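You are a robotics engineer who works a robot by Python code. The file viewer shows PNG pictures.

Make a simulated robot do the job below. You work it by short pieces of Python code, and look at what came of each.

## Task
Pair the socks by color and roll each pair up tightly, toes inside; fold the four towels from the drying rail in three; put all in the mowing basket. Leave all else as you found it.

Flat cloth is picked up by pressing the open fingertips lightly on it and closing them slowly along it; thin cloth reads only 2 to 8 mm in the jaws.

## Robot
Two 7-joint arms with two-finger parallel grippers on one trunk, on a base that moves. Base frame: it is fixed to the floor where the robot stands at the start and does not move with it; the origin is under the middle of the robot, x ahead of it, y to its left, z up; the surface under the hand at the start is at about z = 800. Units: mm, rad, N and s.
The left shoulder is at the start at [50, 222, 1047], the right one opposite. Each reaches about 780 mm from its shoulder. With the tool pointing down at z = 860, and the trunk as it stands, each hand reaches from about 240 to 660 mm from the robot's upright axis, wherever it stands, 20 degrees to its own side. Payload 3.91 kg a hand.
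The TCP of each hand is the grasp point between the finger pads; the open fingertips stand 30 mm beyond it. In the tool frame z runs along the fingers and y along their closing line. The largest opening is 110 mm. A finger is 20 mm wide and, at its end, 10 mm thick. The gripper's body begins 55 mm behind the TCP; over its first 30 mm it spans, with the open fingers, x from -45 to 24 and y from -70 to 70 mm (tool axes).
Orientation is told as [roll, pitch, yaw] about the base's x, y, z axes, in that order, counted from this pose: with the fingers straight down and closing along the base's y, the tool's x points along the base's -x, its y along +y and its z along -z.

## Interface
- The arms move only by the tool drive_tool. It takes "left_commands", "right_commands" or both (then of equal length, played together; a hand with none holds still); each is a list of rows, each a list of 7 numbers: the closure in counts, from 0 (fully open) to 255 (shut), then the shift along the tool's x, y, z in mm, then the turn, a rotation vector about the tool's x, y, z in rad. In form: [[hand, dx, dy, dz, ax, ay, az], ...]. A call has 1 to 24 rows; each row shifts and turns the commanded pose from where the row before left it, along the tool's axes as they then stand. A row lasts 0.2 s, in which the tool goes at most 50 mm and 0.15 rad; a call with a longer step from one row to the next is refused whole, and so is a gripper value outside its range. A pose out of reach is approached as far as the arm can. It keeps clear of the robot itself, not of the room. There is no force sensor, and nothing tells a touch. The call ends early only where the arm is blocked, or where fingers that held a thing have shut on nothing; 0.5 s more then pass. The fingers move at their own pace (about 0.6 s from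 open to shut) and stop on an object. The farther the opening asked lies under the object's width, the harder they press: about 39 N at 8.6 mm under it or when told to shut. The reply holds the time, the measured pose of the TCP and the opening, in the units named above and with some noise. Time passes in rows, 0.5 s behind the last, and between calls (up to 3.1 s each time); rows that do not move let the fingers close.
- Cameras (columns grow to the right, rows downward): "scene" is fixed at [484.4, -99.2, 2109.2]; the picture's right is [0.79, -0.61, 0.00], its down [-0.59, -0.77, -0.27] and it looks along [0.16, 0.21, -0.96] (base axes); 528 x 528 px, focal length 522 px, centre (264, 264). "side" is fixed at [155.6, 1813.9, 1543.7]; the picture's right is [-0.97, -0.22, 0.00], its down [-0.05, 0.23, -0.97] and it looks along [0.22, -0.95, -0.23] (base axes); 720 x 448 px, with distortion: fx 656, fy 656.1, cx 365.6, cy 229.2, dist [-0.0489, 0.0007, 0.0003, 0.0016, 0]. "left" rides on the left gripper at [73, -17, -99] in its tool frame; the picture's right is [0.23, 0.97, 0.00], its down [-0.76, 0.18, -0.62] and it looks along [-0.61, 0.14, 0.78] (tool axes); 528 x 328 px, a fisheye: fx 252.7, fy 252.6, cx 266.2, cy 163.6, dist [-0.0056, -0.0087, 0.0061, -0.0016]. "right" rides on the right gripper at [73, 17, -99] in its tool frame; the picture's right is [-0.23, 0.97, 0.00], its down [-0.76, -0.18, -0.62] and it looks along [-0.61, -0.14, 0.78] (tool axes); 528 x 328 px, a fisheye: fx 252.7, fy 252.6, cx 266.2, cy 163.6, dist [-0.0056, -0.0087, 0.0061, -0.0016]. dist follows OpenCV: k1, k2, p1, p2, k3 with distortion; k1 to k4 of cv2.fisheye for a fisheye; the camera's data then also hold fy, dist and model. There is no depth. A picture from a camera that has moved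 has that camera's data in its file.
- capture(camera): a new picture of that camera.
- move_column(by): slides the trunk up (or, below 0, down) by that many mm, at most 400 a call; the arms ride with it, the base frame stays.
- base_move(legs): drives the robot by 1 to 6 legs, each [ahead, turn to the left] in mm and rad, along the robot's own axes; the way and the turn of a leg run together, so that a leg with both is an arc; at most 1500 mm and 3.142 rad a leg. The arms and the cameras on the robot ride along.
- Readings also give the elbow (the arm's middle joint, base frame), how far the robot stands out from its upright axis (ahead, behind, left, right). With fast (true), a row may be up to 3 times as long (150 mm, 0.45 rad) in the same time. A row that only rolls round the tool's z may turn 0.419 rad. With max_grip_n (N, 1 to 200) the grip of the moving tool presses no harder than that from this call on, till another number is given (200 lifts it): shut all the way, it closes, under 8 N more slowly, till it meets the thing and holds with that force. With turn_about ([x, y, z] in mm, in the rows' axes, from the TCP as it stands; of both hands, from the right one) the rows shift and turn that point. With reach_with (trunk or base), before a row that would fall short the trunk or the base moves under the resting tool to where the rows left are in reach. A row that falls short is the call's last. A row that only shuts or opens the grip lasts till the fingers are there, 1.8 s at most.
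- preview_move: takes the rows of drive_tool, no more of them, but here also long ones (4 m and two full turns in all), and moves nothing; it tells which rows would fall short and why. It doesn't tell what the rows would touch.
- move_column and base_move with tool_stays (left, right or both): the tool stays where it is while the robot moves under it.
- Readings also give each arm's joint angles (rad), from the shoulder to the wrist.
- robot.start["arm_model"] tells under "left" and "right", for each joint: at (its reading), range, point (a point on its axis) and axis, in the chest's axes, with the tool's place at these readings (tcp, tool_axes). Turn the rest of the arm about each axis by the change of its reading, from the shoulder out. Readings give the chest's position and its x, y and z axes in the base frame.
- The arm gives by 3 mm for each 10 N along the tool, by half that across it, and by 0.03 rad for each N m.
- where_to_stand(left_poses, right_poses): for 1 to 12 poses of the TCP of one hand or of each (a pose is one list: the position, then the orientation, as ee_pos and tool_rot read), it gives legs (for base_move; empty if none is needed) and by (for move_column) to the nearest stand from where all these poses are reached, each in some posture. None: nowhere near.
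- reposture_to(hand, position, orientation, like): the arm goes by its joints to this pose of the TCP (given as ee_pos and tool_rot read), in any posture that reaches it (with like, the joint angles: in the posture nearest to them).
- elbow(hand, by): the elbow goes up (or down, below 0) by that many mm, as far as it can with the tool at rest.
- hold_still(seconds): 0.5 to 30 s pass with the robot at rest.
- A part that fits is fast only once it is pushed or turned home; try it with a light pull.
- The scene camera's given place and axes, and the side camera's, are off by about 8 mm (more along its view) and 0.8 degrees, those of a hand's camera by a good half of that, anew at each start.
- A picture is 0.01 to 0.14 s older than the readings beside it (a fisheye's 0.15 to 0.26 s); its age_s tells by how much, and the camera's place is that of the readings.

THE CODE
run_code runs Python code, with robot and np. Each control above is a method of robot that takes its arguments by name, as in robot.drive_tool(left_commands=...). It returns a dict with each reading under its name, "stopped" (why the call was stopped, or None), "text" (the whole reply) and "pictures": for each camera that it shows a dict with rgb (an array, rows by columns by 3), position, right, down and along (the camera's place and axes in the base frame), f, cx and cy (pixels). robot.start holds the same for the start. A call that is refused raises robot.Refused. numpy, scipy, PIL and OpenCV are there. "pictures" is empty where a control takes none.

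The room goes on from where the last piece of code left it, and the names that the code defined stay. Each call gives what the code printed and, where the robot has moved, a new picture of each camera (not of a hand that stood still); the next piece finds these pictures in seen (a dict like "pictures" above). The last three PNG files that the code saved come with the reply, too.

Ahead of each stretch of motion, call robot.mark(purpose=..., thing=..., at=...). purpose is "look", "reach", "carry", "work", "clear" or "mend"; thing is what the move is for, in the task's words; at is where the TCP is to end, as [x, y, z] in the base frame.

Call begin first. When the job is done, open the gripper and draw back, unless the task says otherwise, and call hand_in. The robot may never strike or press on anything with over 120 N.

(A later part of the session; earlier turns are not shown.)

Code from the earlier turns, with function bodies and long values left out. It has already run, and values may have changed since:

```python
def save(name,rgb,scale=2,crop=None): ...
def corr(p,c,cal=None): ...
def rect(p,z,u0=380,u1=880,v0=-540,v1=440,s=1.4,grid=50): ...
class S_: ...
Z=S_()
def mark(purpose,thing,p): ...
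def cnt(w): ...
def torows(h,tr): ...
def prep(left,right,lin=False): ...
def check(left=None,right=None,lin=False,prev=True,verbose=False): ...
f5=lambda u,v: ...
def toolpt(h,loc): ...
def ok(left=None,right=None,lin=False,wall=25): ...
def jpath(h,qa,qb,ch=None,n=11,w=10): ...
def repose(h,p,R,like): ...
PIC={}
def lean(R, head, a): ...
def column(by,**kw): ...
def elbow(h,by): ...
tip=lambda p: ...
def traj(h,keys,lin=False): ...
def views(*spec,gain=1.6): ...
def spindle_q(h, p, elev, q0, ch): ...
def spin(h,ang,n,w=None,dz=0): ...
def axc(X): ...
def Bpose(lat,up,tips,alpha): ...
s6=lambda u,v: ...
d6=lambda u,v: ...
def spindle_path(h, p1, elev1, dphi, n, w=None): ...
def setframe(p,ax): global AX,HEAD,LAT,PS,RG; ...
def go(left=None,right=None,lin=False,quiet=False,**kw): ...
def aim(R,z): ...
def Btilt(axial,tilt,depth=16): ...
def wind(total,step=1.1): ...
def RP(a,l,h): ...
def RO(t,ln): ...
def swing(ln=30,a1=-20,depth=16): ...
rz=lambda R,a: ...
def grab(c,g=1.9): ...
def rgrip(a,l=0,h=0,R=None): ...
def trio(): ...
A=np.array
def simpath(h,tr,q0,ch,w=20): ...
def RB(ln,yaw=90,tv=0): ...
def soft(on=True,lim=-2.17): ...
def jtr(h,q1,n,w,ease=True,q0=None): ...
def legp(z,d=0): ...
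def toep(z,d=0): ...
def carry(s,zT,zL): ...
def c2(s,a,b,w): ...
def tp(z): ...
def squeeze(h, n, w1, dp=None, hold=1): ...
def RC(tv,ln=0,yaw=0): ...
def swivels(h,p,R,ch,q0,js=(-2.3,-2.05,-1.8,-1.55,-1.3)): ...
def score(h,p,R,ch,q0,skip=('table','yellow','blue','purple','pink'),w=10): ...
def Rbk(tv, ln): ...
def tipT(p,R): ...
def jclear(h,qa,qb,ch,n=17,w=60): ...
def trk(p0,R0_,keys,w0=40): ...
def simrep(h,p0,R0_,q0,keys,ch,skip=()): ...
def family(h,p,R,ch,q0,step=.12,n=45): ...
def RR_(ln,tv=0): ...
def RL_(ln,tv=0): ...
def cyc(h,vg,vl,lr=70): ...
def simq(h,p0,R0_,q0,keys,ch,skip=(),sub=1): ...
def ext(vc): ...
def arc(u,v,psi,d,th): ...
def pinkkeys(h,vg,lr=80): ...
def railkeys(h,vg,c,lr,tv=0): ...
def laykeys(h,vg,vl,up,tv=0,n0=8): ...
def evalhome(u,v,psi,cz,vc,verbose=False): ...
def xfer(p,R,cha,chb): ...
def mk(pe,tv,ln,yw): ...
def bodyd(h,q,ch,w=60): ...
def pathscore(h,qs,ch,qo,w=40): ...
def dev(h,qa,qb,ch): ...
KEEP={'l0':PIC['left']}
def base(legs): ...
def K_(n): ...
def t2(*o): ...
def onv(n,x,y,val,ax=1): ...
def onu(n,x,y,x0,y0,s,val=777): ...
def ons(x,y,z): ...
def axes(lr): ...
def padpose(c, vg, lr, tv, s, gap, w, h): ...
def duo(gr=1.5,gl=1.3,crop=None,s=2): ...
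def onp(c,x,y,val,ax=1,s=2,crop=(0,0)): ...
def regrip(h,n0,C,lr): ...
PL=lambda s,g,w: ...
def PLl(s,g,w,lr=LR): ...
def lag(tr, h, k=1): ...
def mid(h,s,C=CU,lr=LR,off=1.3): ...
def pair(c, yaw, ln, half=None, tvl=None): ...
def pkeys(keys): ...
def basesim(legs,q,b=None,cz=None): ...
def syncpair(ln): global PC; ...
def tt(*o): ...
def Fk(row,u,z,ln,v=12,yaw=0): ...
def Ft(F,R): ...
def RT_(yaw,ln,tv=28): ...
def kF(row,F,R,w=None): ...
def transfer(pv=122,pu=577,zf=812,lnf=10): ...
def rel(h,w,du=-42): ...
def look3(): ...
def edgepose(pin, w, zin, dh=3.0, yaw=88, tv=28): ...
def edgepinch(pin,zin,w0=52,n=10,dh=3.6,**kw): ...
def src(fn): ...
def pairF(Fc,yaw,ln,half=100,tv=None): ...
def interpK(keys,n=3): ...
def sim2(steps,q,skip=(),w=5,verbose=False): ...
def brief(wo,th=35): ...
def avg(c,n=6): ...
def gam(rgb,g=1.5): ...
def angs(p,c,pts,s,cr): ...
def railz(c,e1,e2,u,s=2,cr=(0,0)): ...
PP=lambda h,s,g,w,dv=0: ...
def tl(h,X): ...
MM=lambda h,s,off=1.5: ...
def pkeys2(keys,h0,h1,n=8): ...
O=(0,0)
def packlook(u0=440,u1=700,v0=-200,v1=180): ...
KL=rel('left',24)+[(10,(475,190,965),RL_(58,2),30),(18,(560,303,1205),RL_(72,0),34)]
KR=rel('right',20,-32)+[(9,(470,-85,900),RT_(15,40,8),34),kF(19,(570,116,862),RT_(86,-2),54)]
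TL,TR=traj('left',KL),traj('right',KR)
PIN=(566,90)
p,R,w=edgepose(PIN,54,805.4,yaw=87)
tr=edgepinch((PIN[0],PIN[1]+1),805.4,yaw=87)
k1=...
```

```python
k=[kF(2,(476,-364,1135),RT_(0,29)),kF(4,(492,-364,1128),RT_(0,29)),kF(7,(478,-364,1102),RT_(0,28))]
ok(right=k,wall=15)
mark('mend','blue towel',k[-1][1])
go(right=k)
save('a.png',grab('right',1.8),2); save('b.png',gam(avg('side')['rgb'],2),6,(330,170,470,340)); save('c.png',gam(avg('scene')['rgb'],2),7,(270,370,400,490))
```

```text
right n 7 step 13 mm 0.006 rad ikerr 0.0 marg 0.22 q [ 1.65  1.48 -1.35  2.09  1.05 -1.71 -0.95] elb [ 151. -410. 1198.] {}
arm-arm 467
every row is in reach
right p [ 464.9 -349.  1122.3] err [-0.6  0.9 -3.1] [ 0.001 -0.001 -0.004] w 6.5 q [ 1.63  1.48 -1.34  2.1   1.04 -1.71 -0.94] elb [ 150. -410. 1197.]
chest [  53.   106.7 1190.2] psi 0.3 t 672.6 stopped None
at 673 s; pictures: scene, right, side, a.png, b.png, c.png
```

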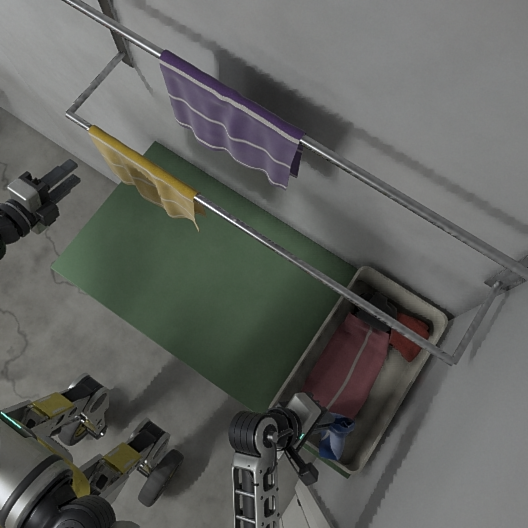

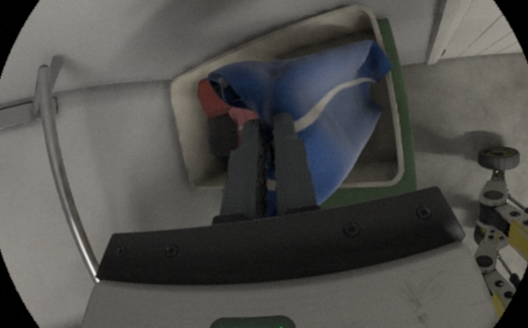

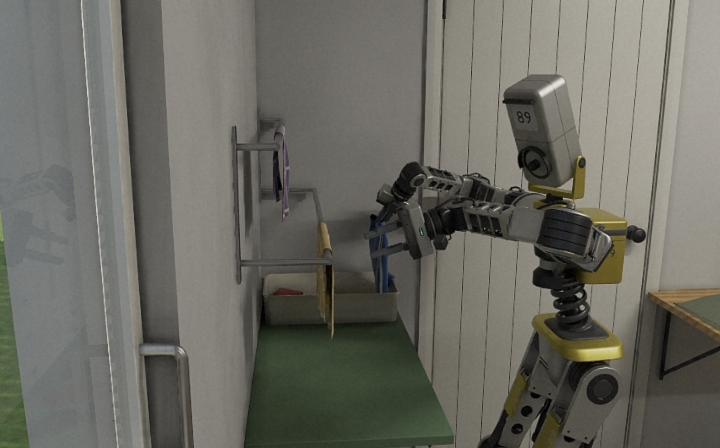

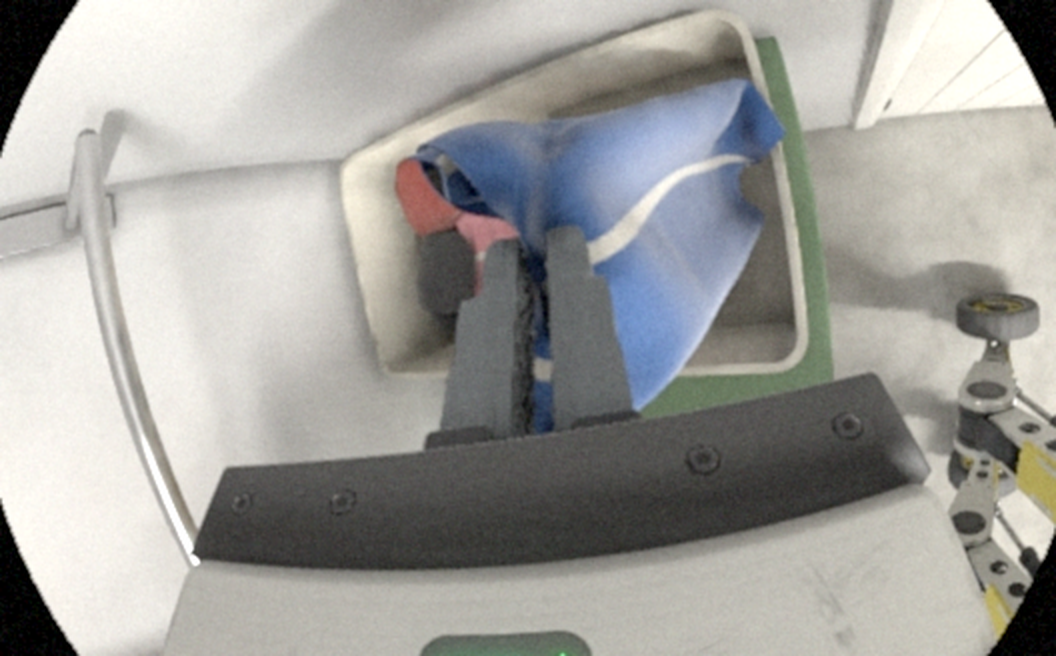

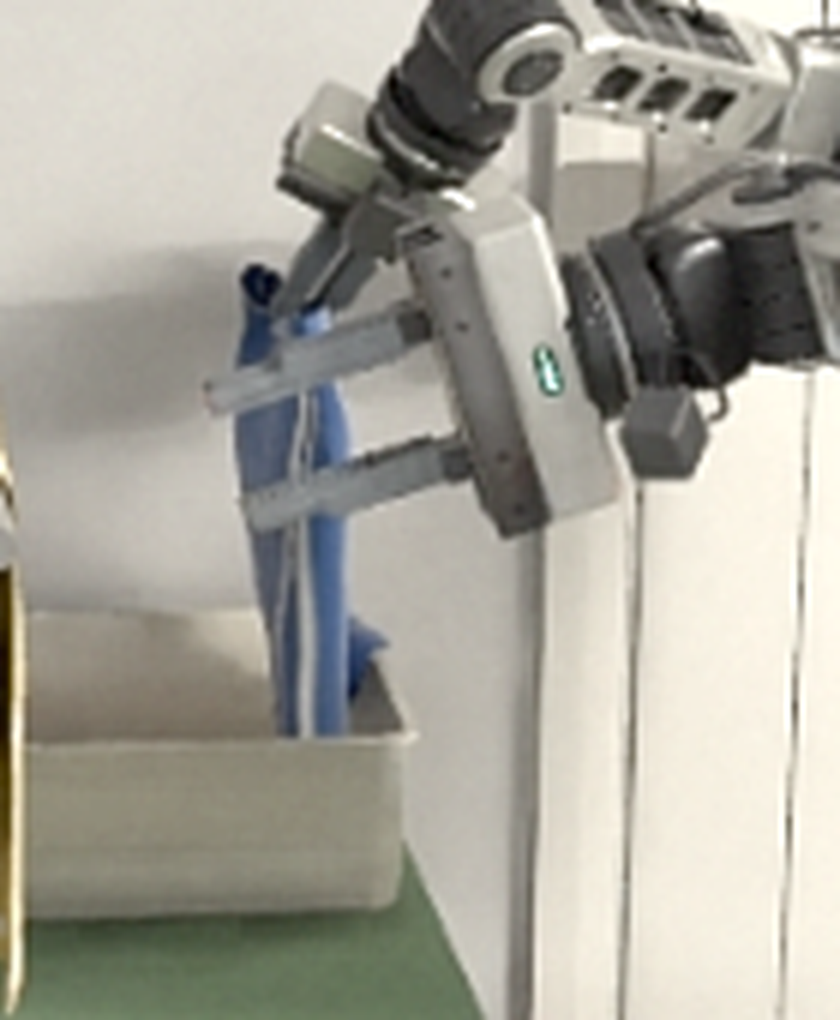

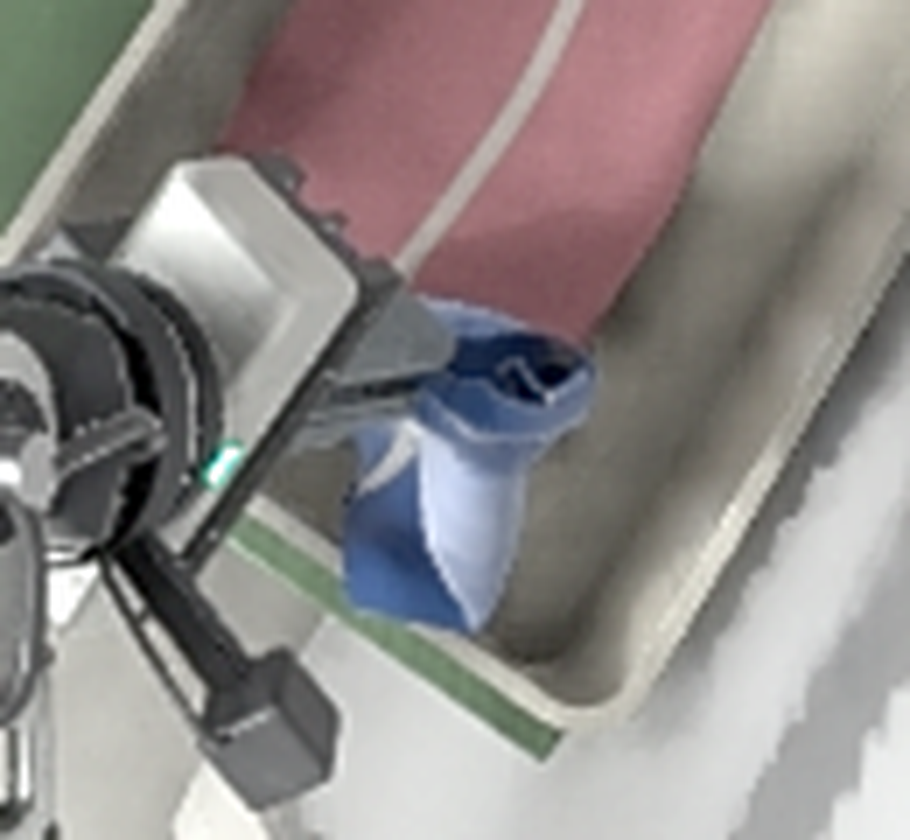

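```python
k=[kF(3,(500,-364,1145),RT_(2,29)),kF(6,(520,-364,1166),RT_(4,30))]
ok(right=k,wall=15)
mark('mend','blue towel',k[-1][1])
go(right=k)
save('a.png',grab('right',1.8),2); save('b.png',gam(avg('side')['rgb'],2),6,(330,170,470,340)); save('c.png',gam(avg('scene')['rgb'],2),7,(270,370,400,490))
```

```text
right n 6 step 18 mm 0.013 rad ikerr 0.1 marg 0.23 q [ 1.74  1.34 -1.26  1.89  1.07 -1.76 -1.12] elb [ 191. -400. 1211.] {}
arm-arm 469
every row is in reach
right p [ 504.9 -350.  1187. ] err [-0.9  0.9 -1.9] [-0.004 -0.003 -0.002] w 6.5 q [ 1.8   1.35 -1.35  1.9   1.08 -1.74 -1.11] elb [ 187. -400. 1215.]
chest [  52.9  106.8 1190.6] psi 0.3 t 674.4 stopped None
at 675 s; pictures: scene, right, side, a.png, b.png, c.png
```

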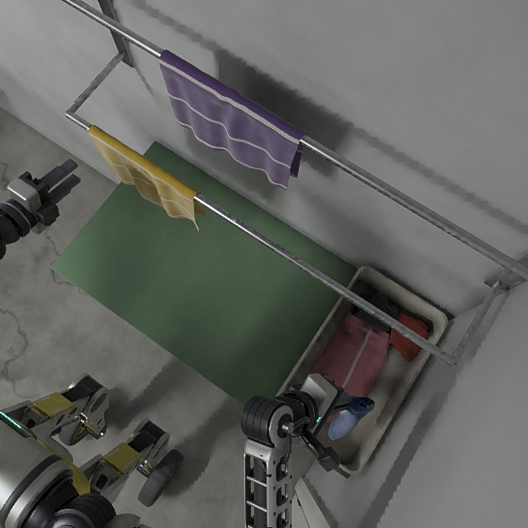

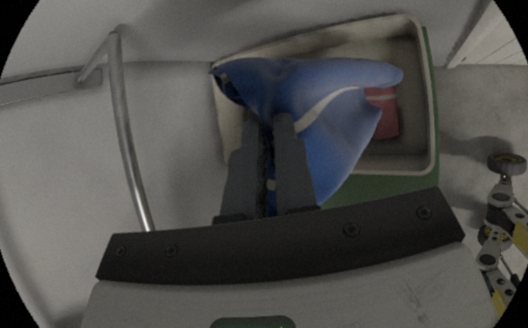

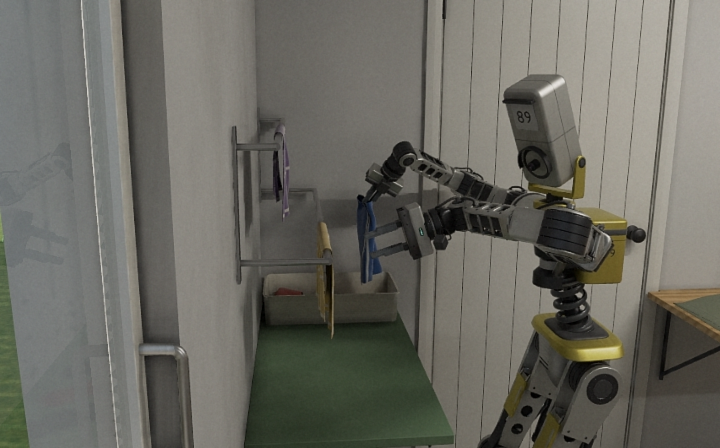

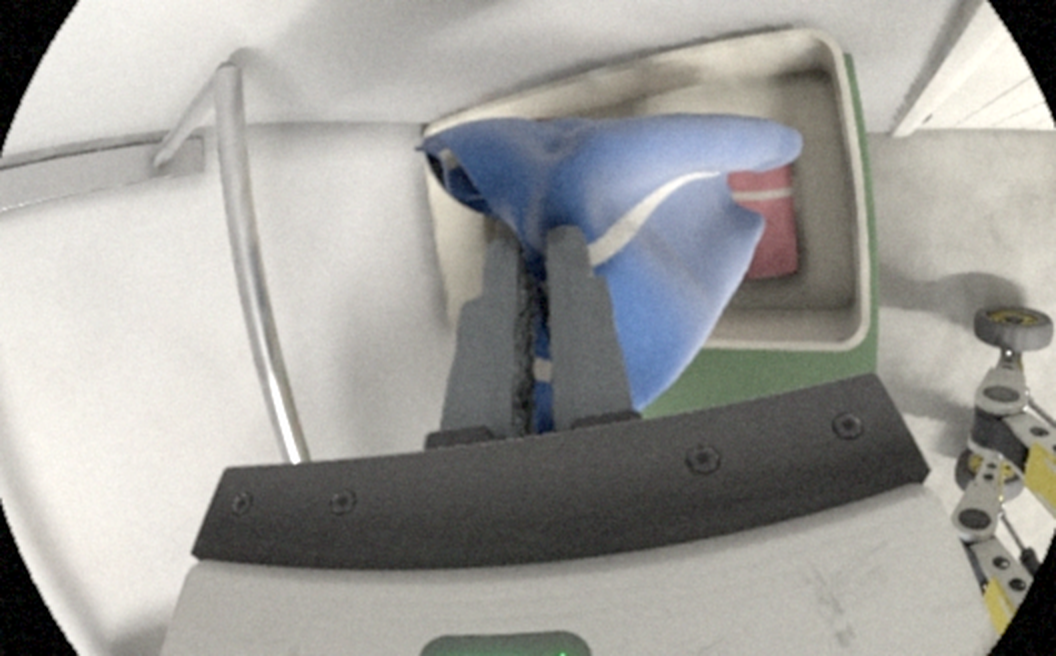

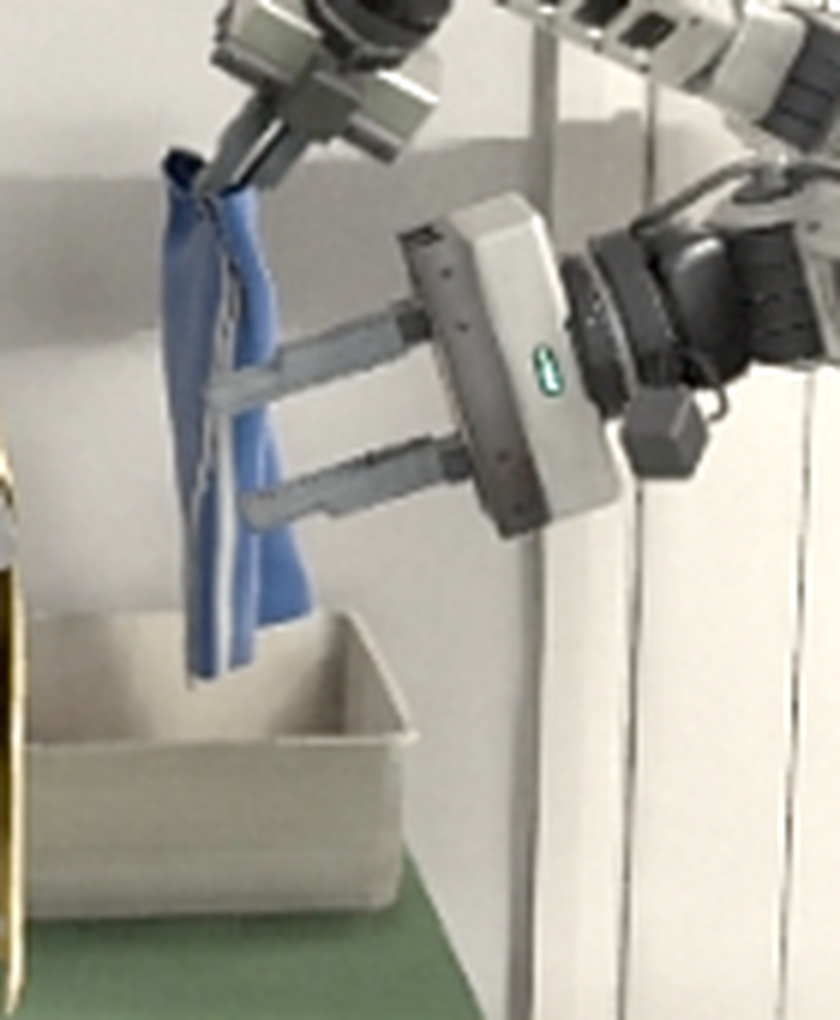

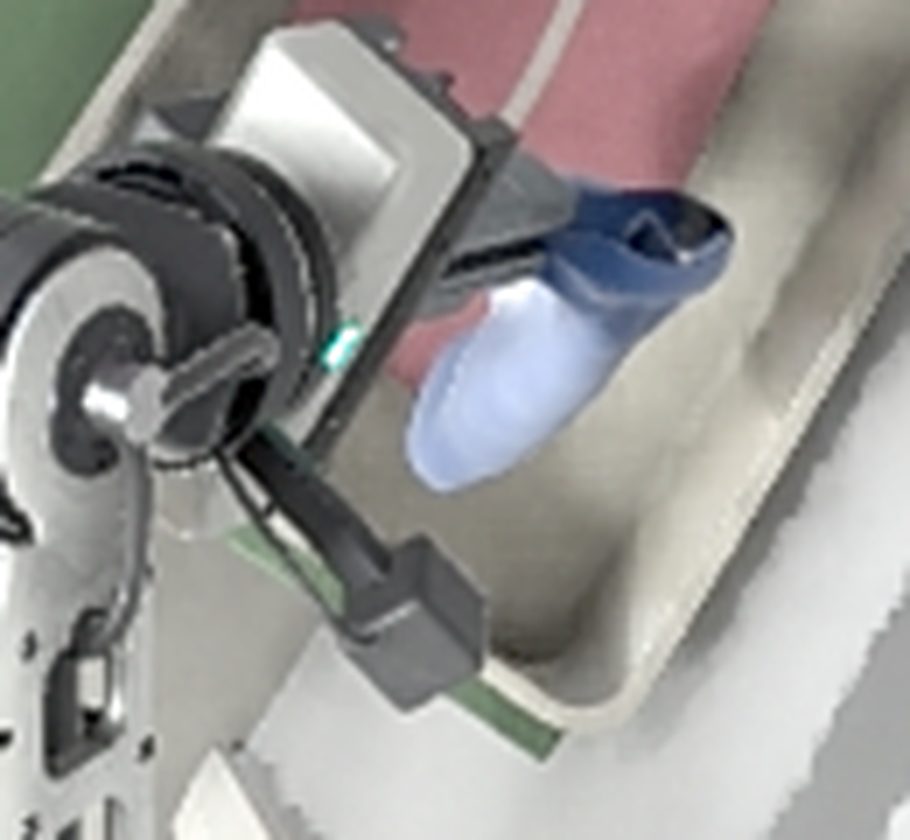

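```python
S6=(330,170); S7=(270,370)
print('R corner',tt(('right',801,146,2,O),('side',310,612,6,S6),('scene',425,455,7,S7)))
print('L corner',tt(('right',765,222,2,O),('side',250,662,6,S6)))
print('trough',tt(('right',728,180,2,O),('side',190,685,6,S6)))
print((Z.p['right']+30*Z.R['right'][:,2]).round())
for ln in(40,50,60):
    k=[kF(5,(500,-364,1105),RT_(10,ln)),kF(8,(480,-364,1085),RT_(10,ln))]
    check(right=k,prev=False)
save('a.png',gam(avg('right',8)['rgb'],2),6,(280,40,420,170)); save('b.png',gam(avg('side',8)['rgb'],2),12,(345,185,395,295))
```

```text
R corner (array([ 460.2, -402.3,  924. ]), [5.4, 2.1, 5.6])
L corner (array([ 495.7, -356.4,  910.2]), [0.8, 0.8])
trough (array([ 525.5, -390.1,  887.5]), [0.0, 0.0])
[ 519. -363. 1164.]
right n 8 step 16 mm 0.041 rad ikerr 0.0 marg 0.28 q [ 1.64  1.71 -1.47  2.24  0.94 -1.3  -0.98] elb [  84. -413. 1191.] {}
arm-arm 473
right n 8 step 17 mm 0.073 rad ikerr 0.0 marg 0.21 q [ 1.61  1.81 -1.52  2.31  0.78 -1.1  -0.83] elb [  54. -409. 1190.] {}
arm-arm 475
right n 8 step 18 mm 0.107 rad ikerr 0.1 marg 0.16 q [ 1.58  1.89 -1.61  2.36  0.54 -0.92 -0.61] elb [  31. -404. 1189.] {}
arm-arm 476
at 675 s; pictures: a.png, b.png
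```

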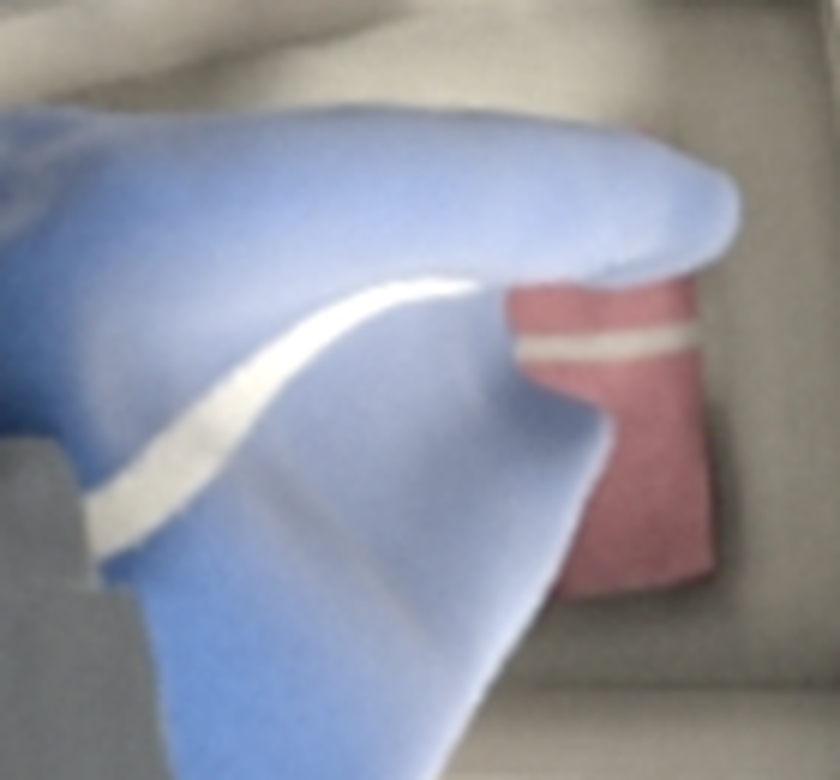

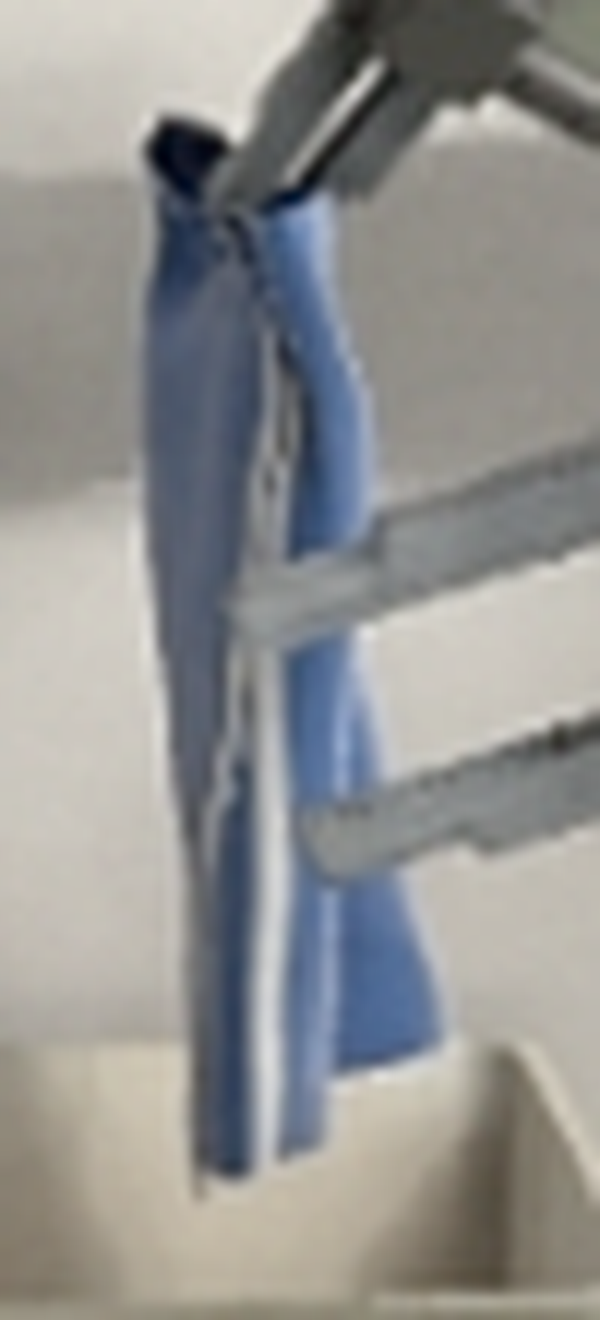

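```python
k=[kF(8,(512,-360,1122),RT_(6,62))]
ok(right=k,wall=15)
mark('carry','blue towel',Ft((709,-366,832),RT_(0,27,20)))
go(right=k)
save('a.png',grab('right',1.8),2); save('b.png',gam(avg('side')['rgb'],2),6,(330,170,470,340)); save('c.png',gam(avg('scene')['rgb'],2),7,(270,370,400,490))
```

```text
right n 8 step 9 mm 0.070 rad ikerr 0.0 marg 0.22 q [ 1.61  1.73 -1.52  2.29  0.59 -1.1  -0.58] elb [  78. -412. 1191.] {}
arm-arm 473
every row is in reach
right p [ 487.3 -347.6 1132. ] err [-0.   0.9 -2.4] [ 0.003 -0.005 -0.003] w 3.8 q [ 1.58  1.73 -1.5   2.3   0.57 -1.09 -0.55] elb [  78. -412. 1192.]
chest [  52.9  106.8 1190.6] psi 0.3 t 677.4 stopped None
at 678 s; pictures: scene, right, side, a.png, b.png, c.png
```

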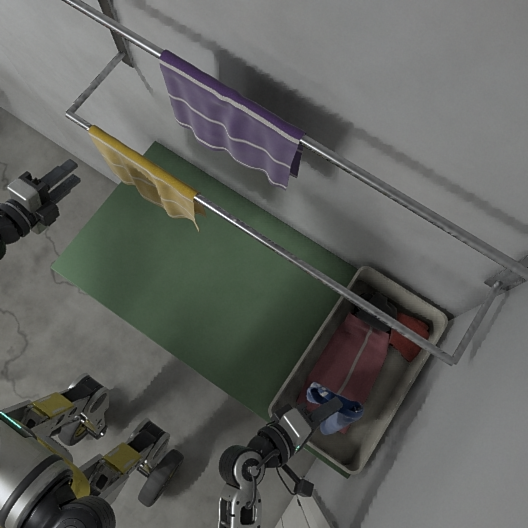

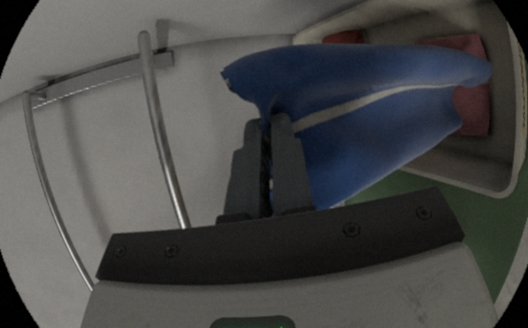

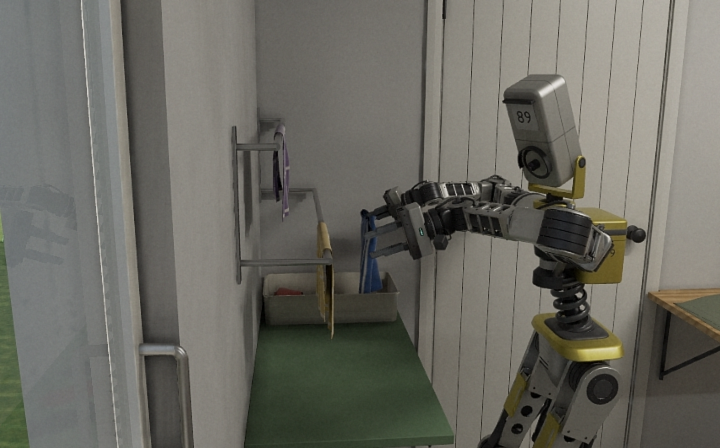

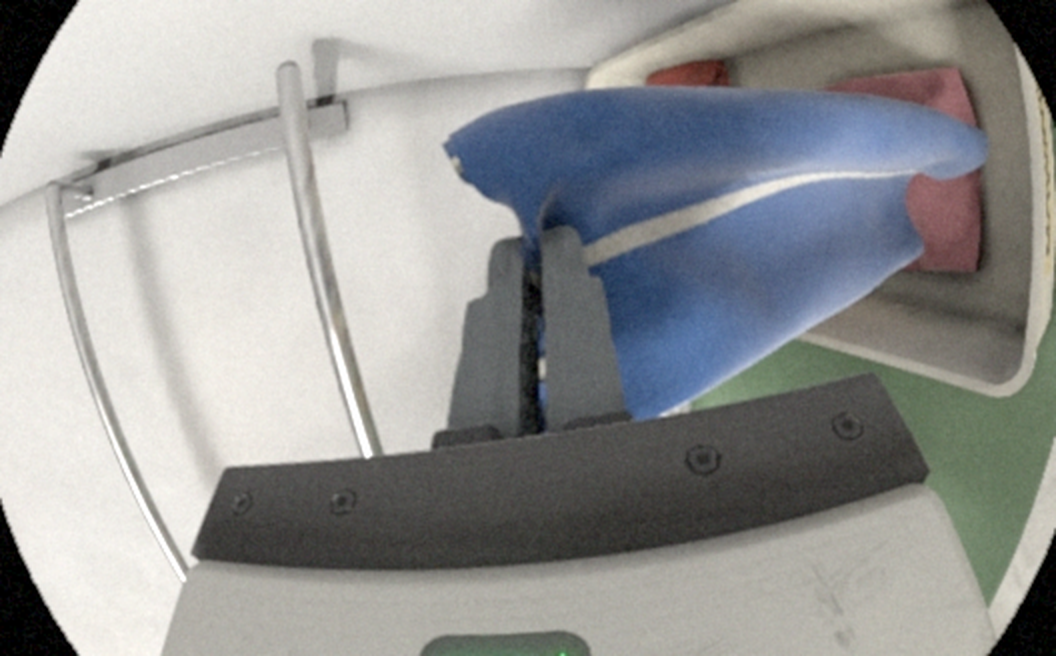

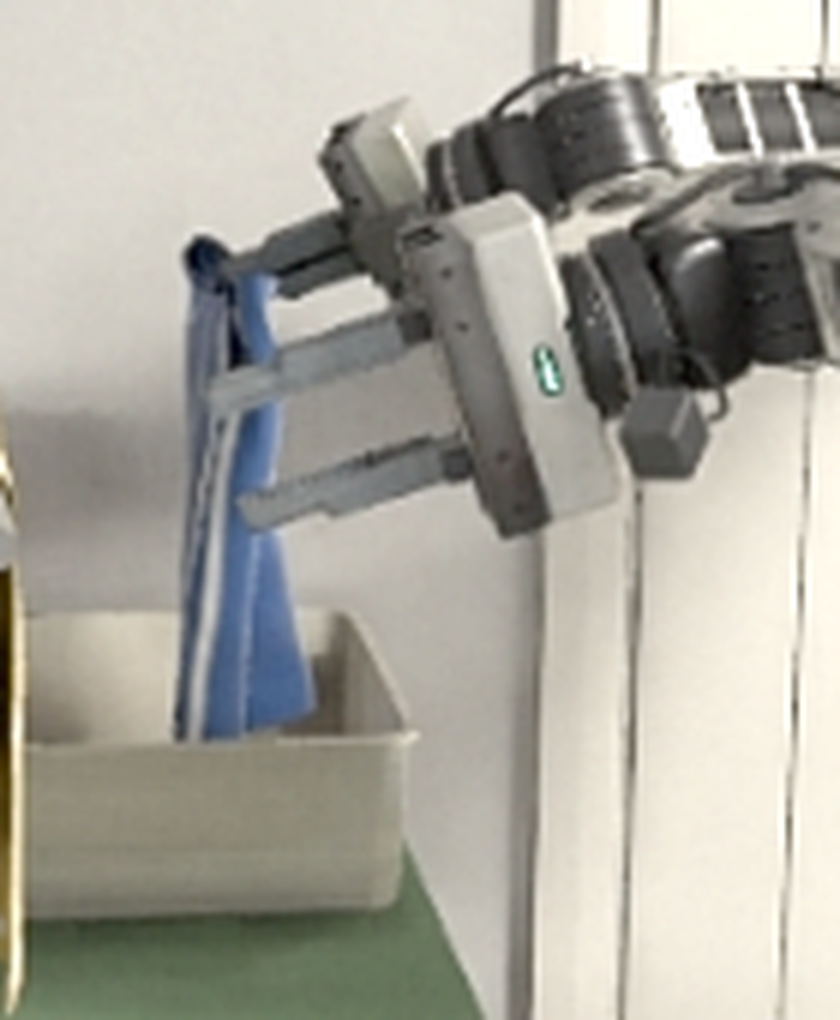

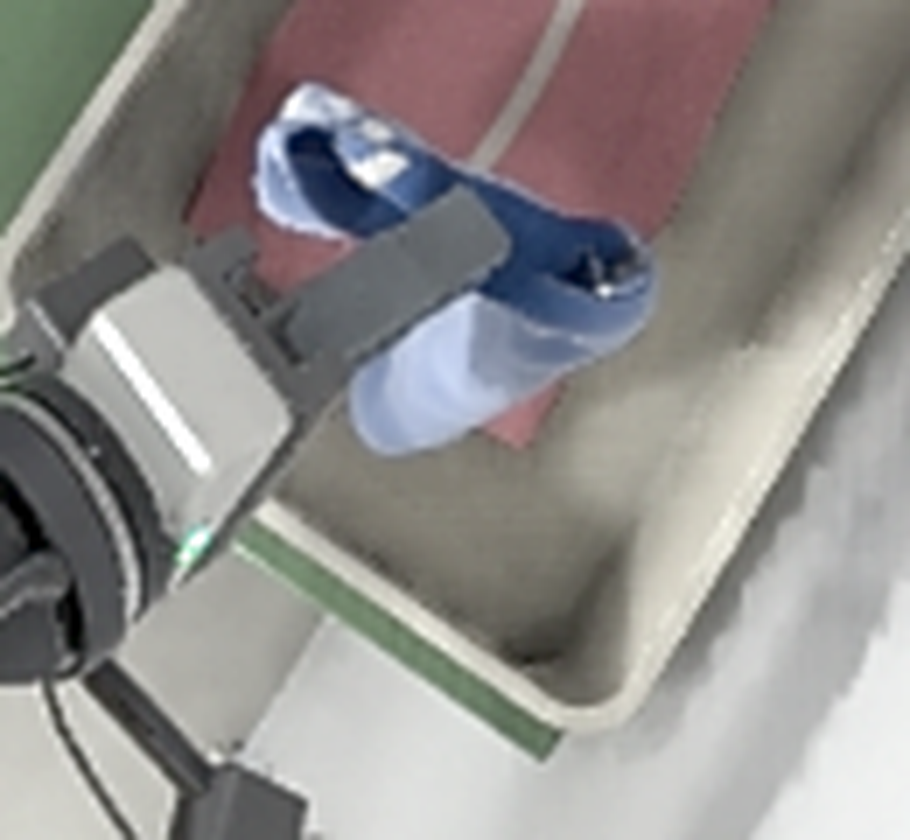

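```python
print('R corner',tt(('right',987,150,2,O),('side',316,710,6,S6),('scene',365,425,7,S7)))
print('L corner',[onp('right',925,250,z,2) for z in(860,875)],'trough',[onp('right',905,200,z,2) for z in(845,860)])
save('a.png',gam(avg('scene',12)['rgb'],1.7),14,(298,372,370,440)); save('b.png',gam(avg('side',12)['rgb'],2.2),16,(350,200,395,260)); save('c.png',gam(avg('right',10)['rgb'],2.6),8,(205,40,325,170))
for ln in(45,55):
    k=[kF(4,(502,-362,1097),RT_(18,ln)),kF(8,(455,-362,1093),RT_(12,ln))]
    check(right=k,prev=False)
```

```text
R corner (array([ 458.2, -382.8,  873.5]), [1.3, 1.7, 2.9])
L corner [array([ 508.7, -321.6,  860. ]), array([ 502. , -324.4,  875. ])] trough [array([ 530.1, -351. ,  845. ]), array([ 522.7, -352.3,  860. ])]
right n 8 step 15 mm 0.091 rad ikerr 0.0 marg 0.17 q [ 1.59  1.87 -1.42  2.34  0.94 -1.17 -0.97] elb [  38. -406. 1193.] {}
arm-arm 492
right n 8 step 14 mm 0.061 rad ikerr 0.0 marg 0.11 q [ 1.56  1.97 -1.5   2.4   0.75 -0.95 -0.81] elb [   9. -398. 1193.] {}
arm-arm 493
at 678 s; pictures: a.png, b.png, c.png
```

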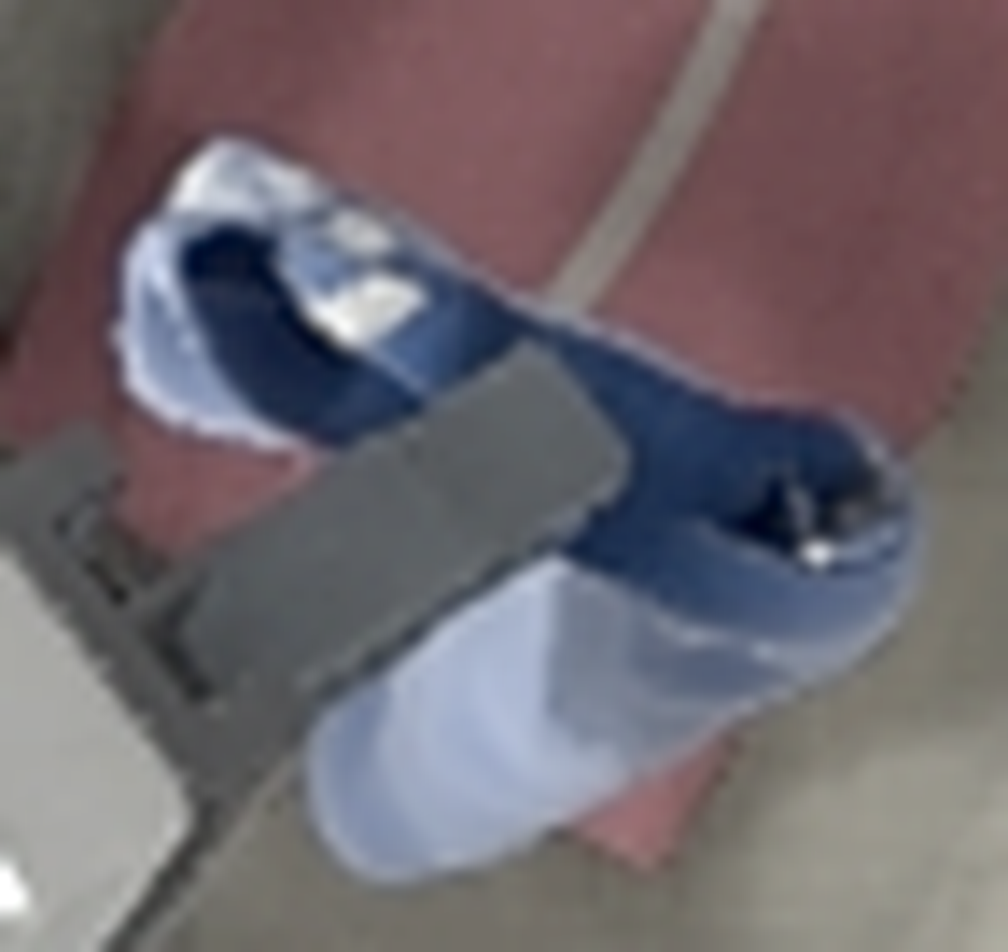

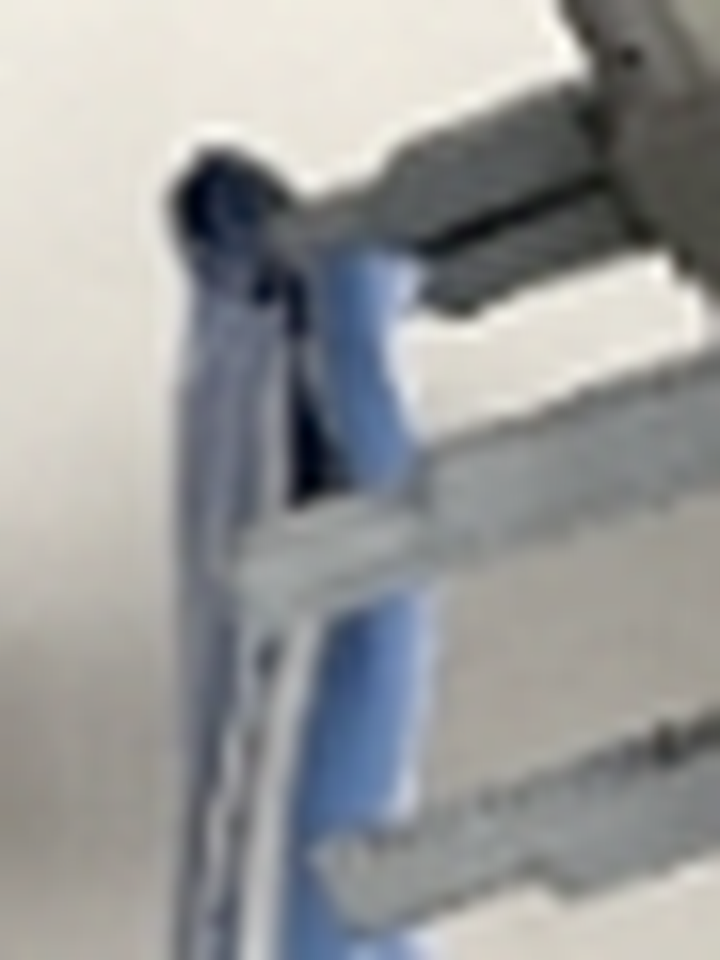

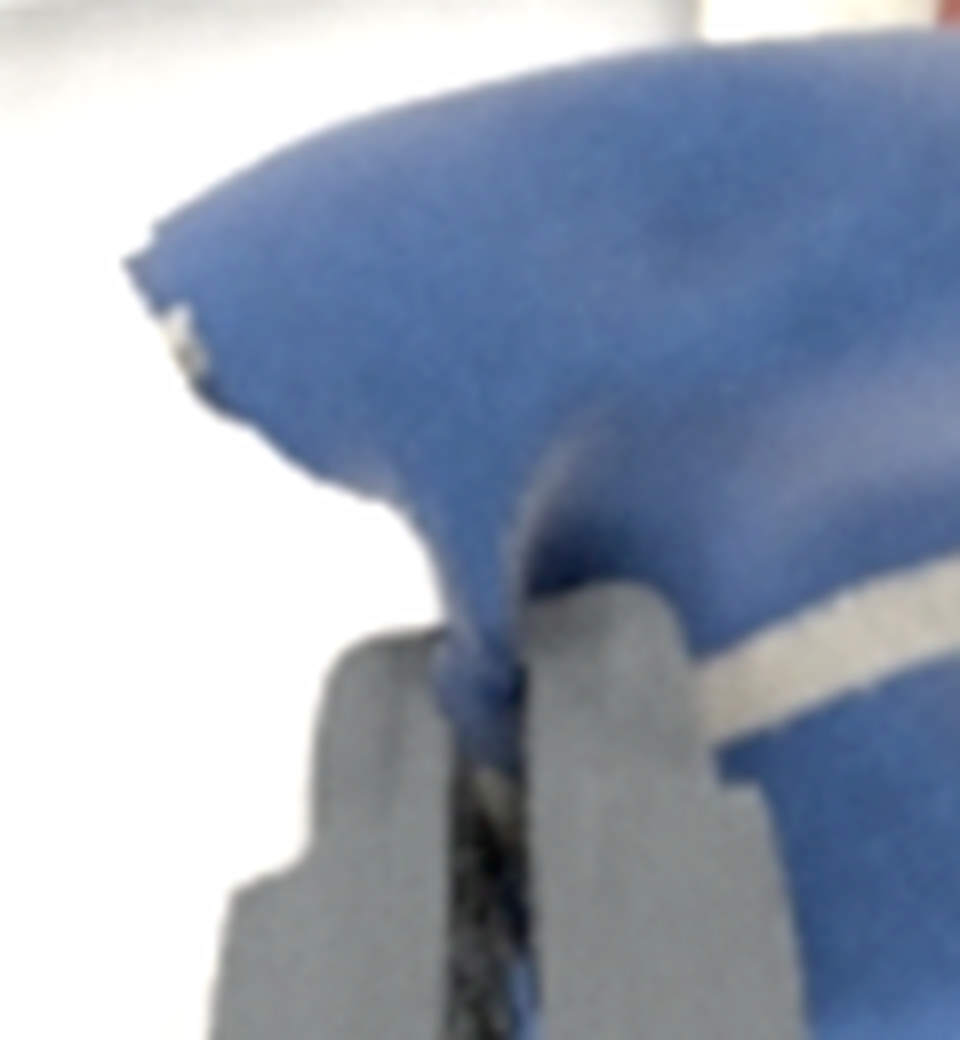

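```python
k=[kF(4,(500,-362,1102),RT_(21,54)),kF(9,(452,-362,1097),RT_(14,45))]
ok(right=k,wall=15)
go(right=k)
save('a.png',grab('right',1.8),2); save('b.png',gam(avg('side')['rgb'],2),6,(330,170,470,340)); save('c.png',gam(avg('scene')['rgb'],2),7,(270,370,400,490))
```

```text
right n 9 step 11 mm 0.074 rad ikerr 0.0 marg 0.17 q [ 1.55  1.9  -1.37  2.34  0.99 -1.13 -1.03] elb [  29. -404. 1196.] {}
arm-arm 493
every row is in reach
right p [ 430.1 -351.6 1113.5] err [-0.3  1.3 -2.2] [-0.001 -0.005  0.002] w 3.8 q [ 1.55  1.9  -1.38  2.35  0.97 -1.12 -1.02] elb [  28. -403. 1196.]
chest [  53.   106.7 1190.4] psi 0.3 t 679.9 stopped None
at 681 s; pictures: scene, right, side, a.png, b.png, c.png
```

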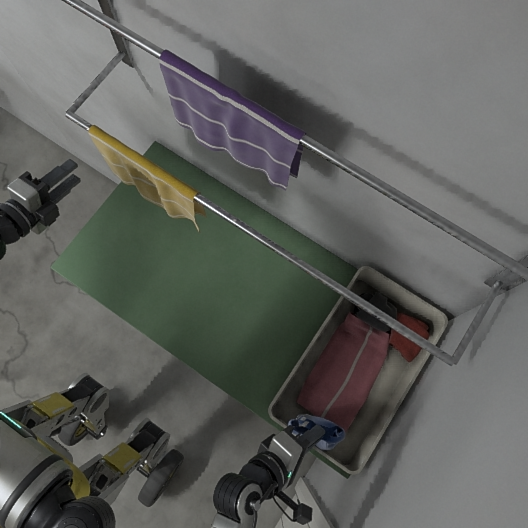

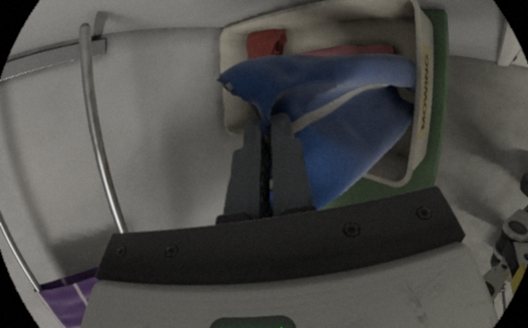

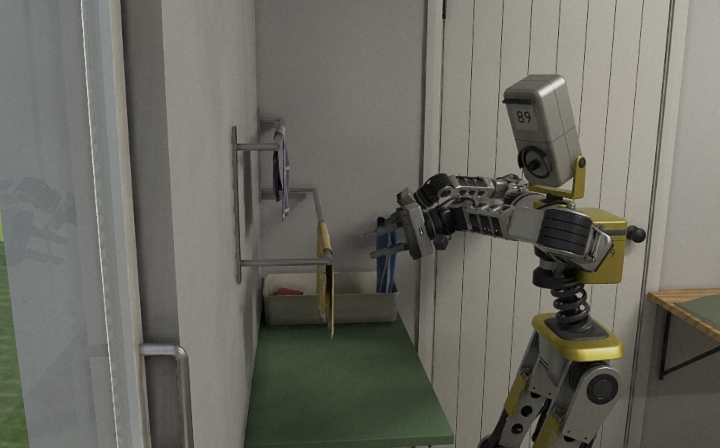

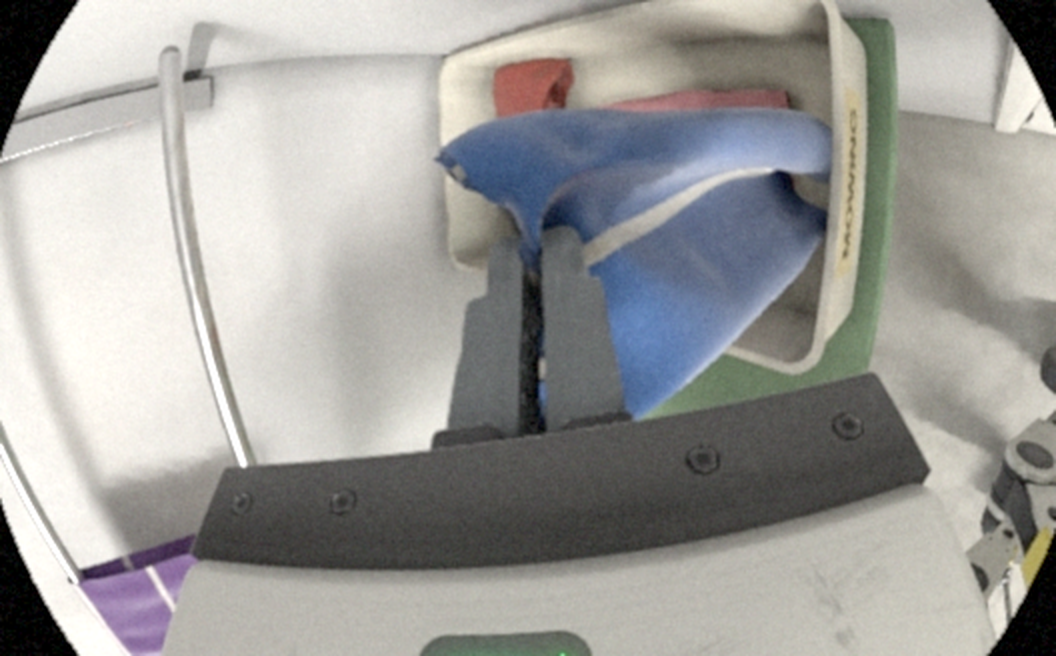

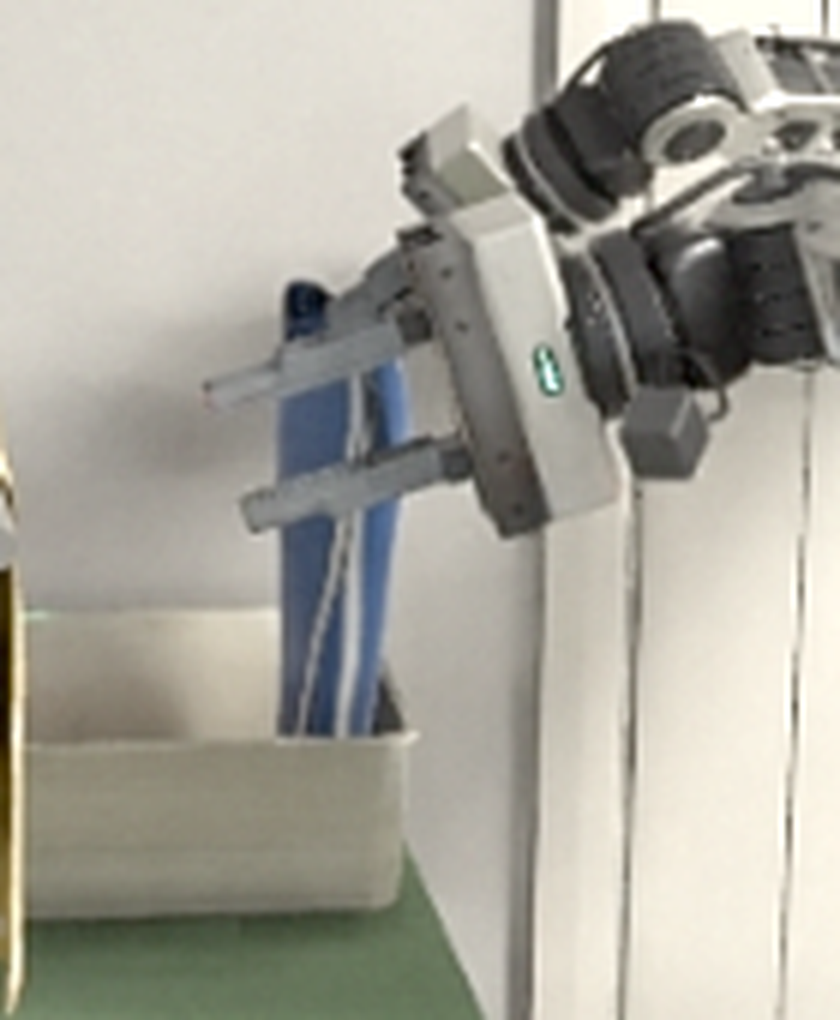

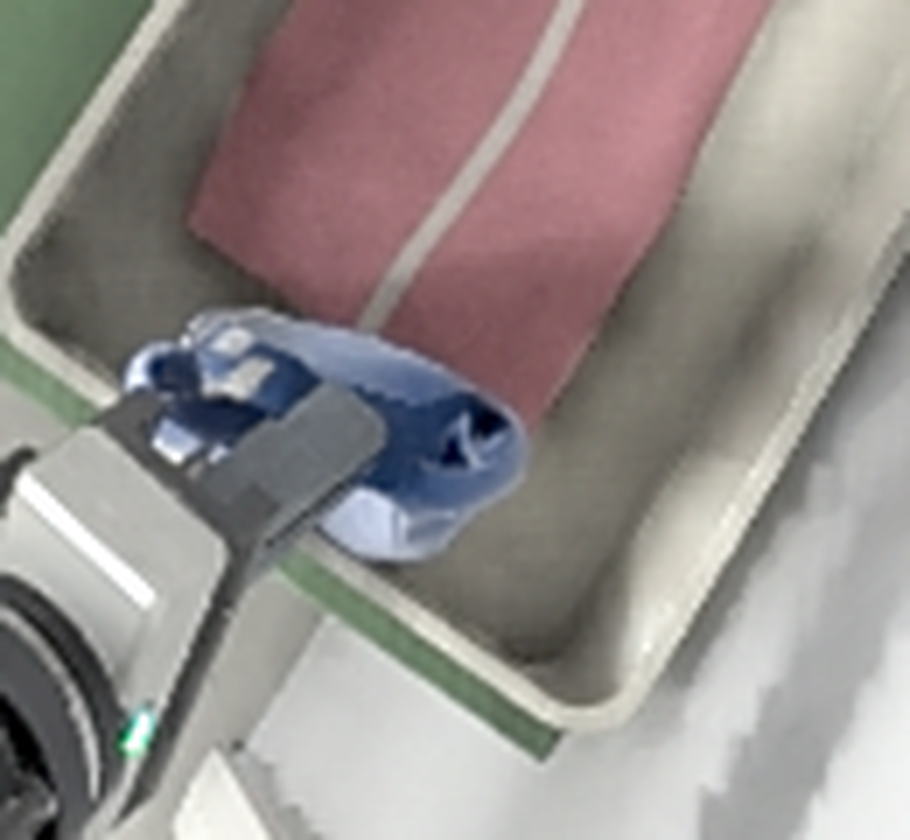

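```python
KEEP['label']=PIC['right']
k=[kF(2,(470,-362,1086),RT_(20,44)),kF(4,(495,-362,1070),RT_(22,42)),kF(8,(555,-364,1020),RT_(20,38)),kF(12,(618,-365,952),RT_(12,33))]
ok(right=k,wall=15)
go(right=k)
save('a.png',grab('right',1.9),2); save('b.png',gam(avg('side')['rgb'],2),6,(290,200,450,340)); save('c.png',gam(avg('scene')['rgb'],2),6,(260,320,420,490))
```

```text
right n 12 step 27 mm 0.053 rad ikerr 0.0 marg 0.21 q [ 1.37  1.21 -1.56  1.63  0.79 -1.06 -0.96] elb [ 227. -386. 1166.] {}
arm-arm 462
every row is in reach
right p [ 602.2 -353.2  972.1] err [ 1.3  1.  -2.1] [-0.003 -0.006 -0.002] w 3.8 q [ 1.37  1.2  -1.57  1.62  0.78 -1.05 -0.94] elb [ 229. -385. 1166.]
chest [  53.   106.8 1191. ] psi 0.3 t 683.4 stopped None
at 683 s; pictures: scene, right, side, a.png, b.png, c.png
```

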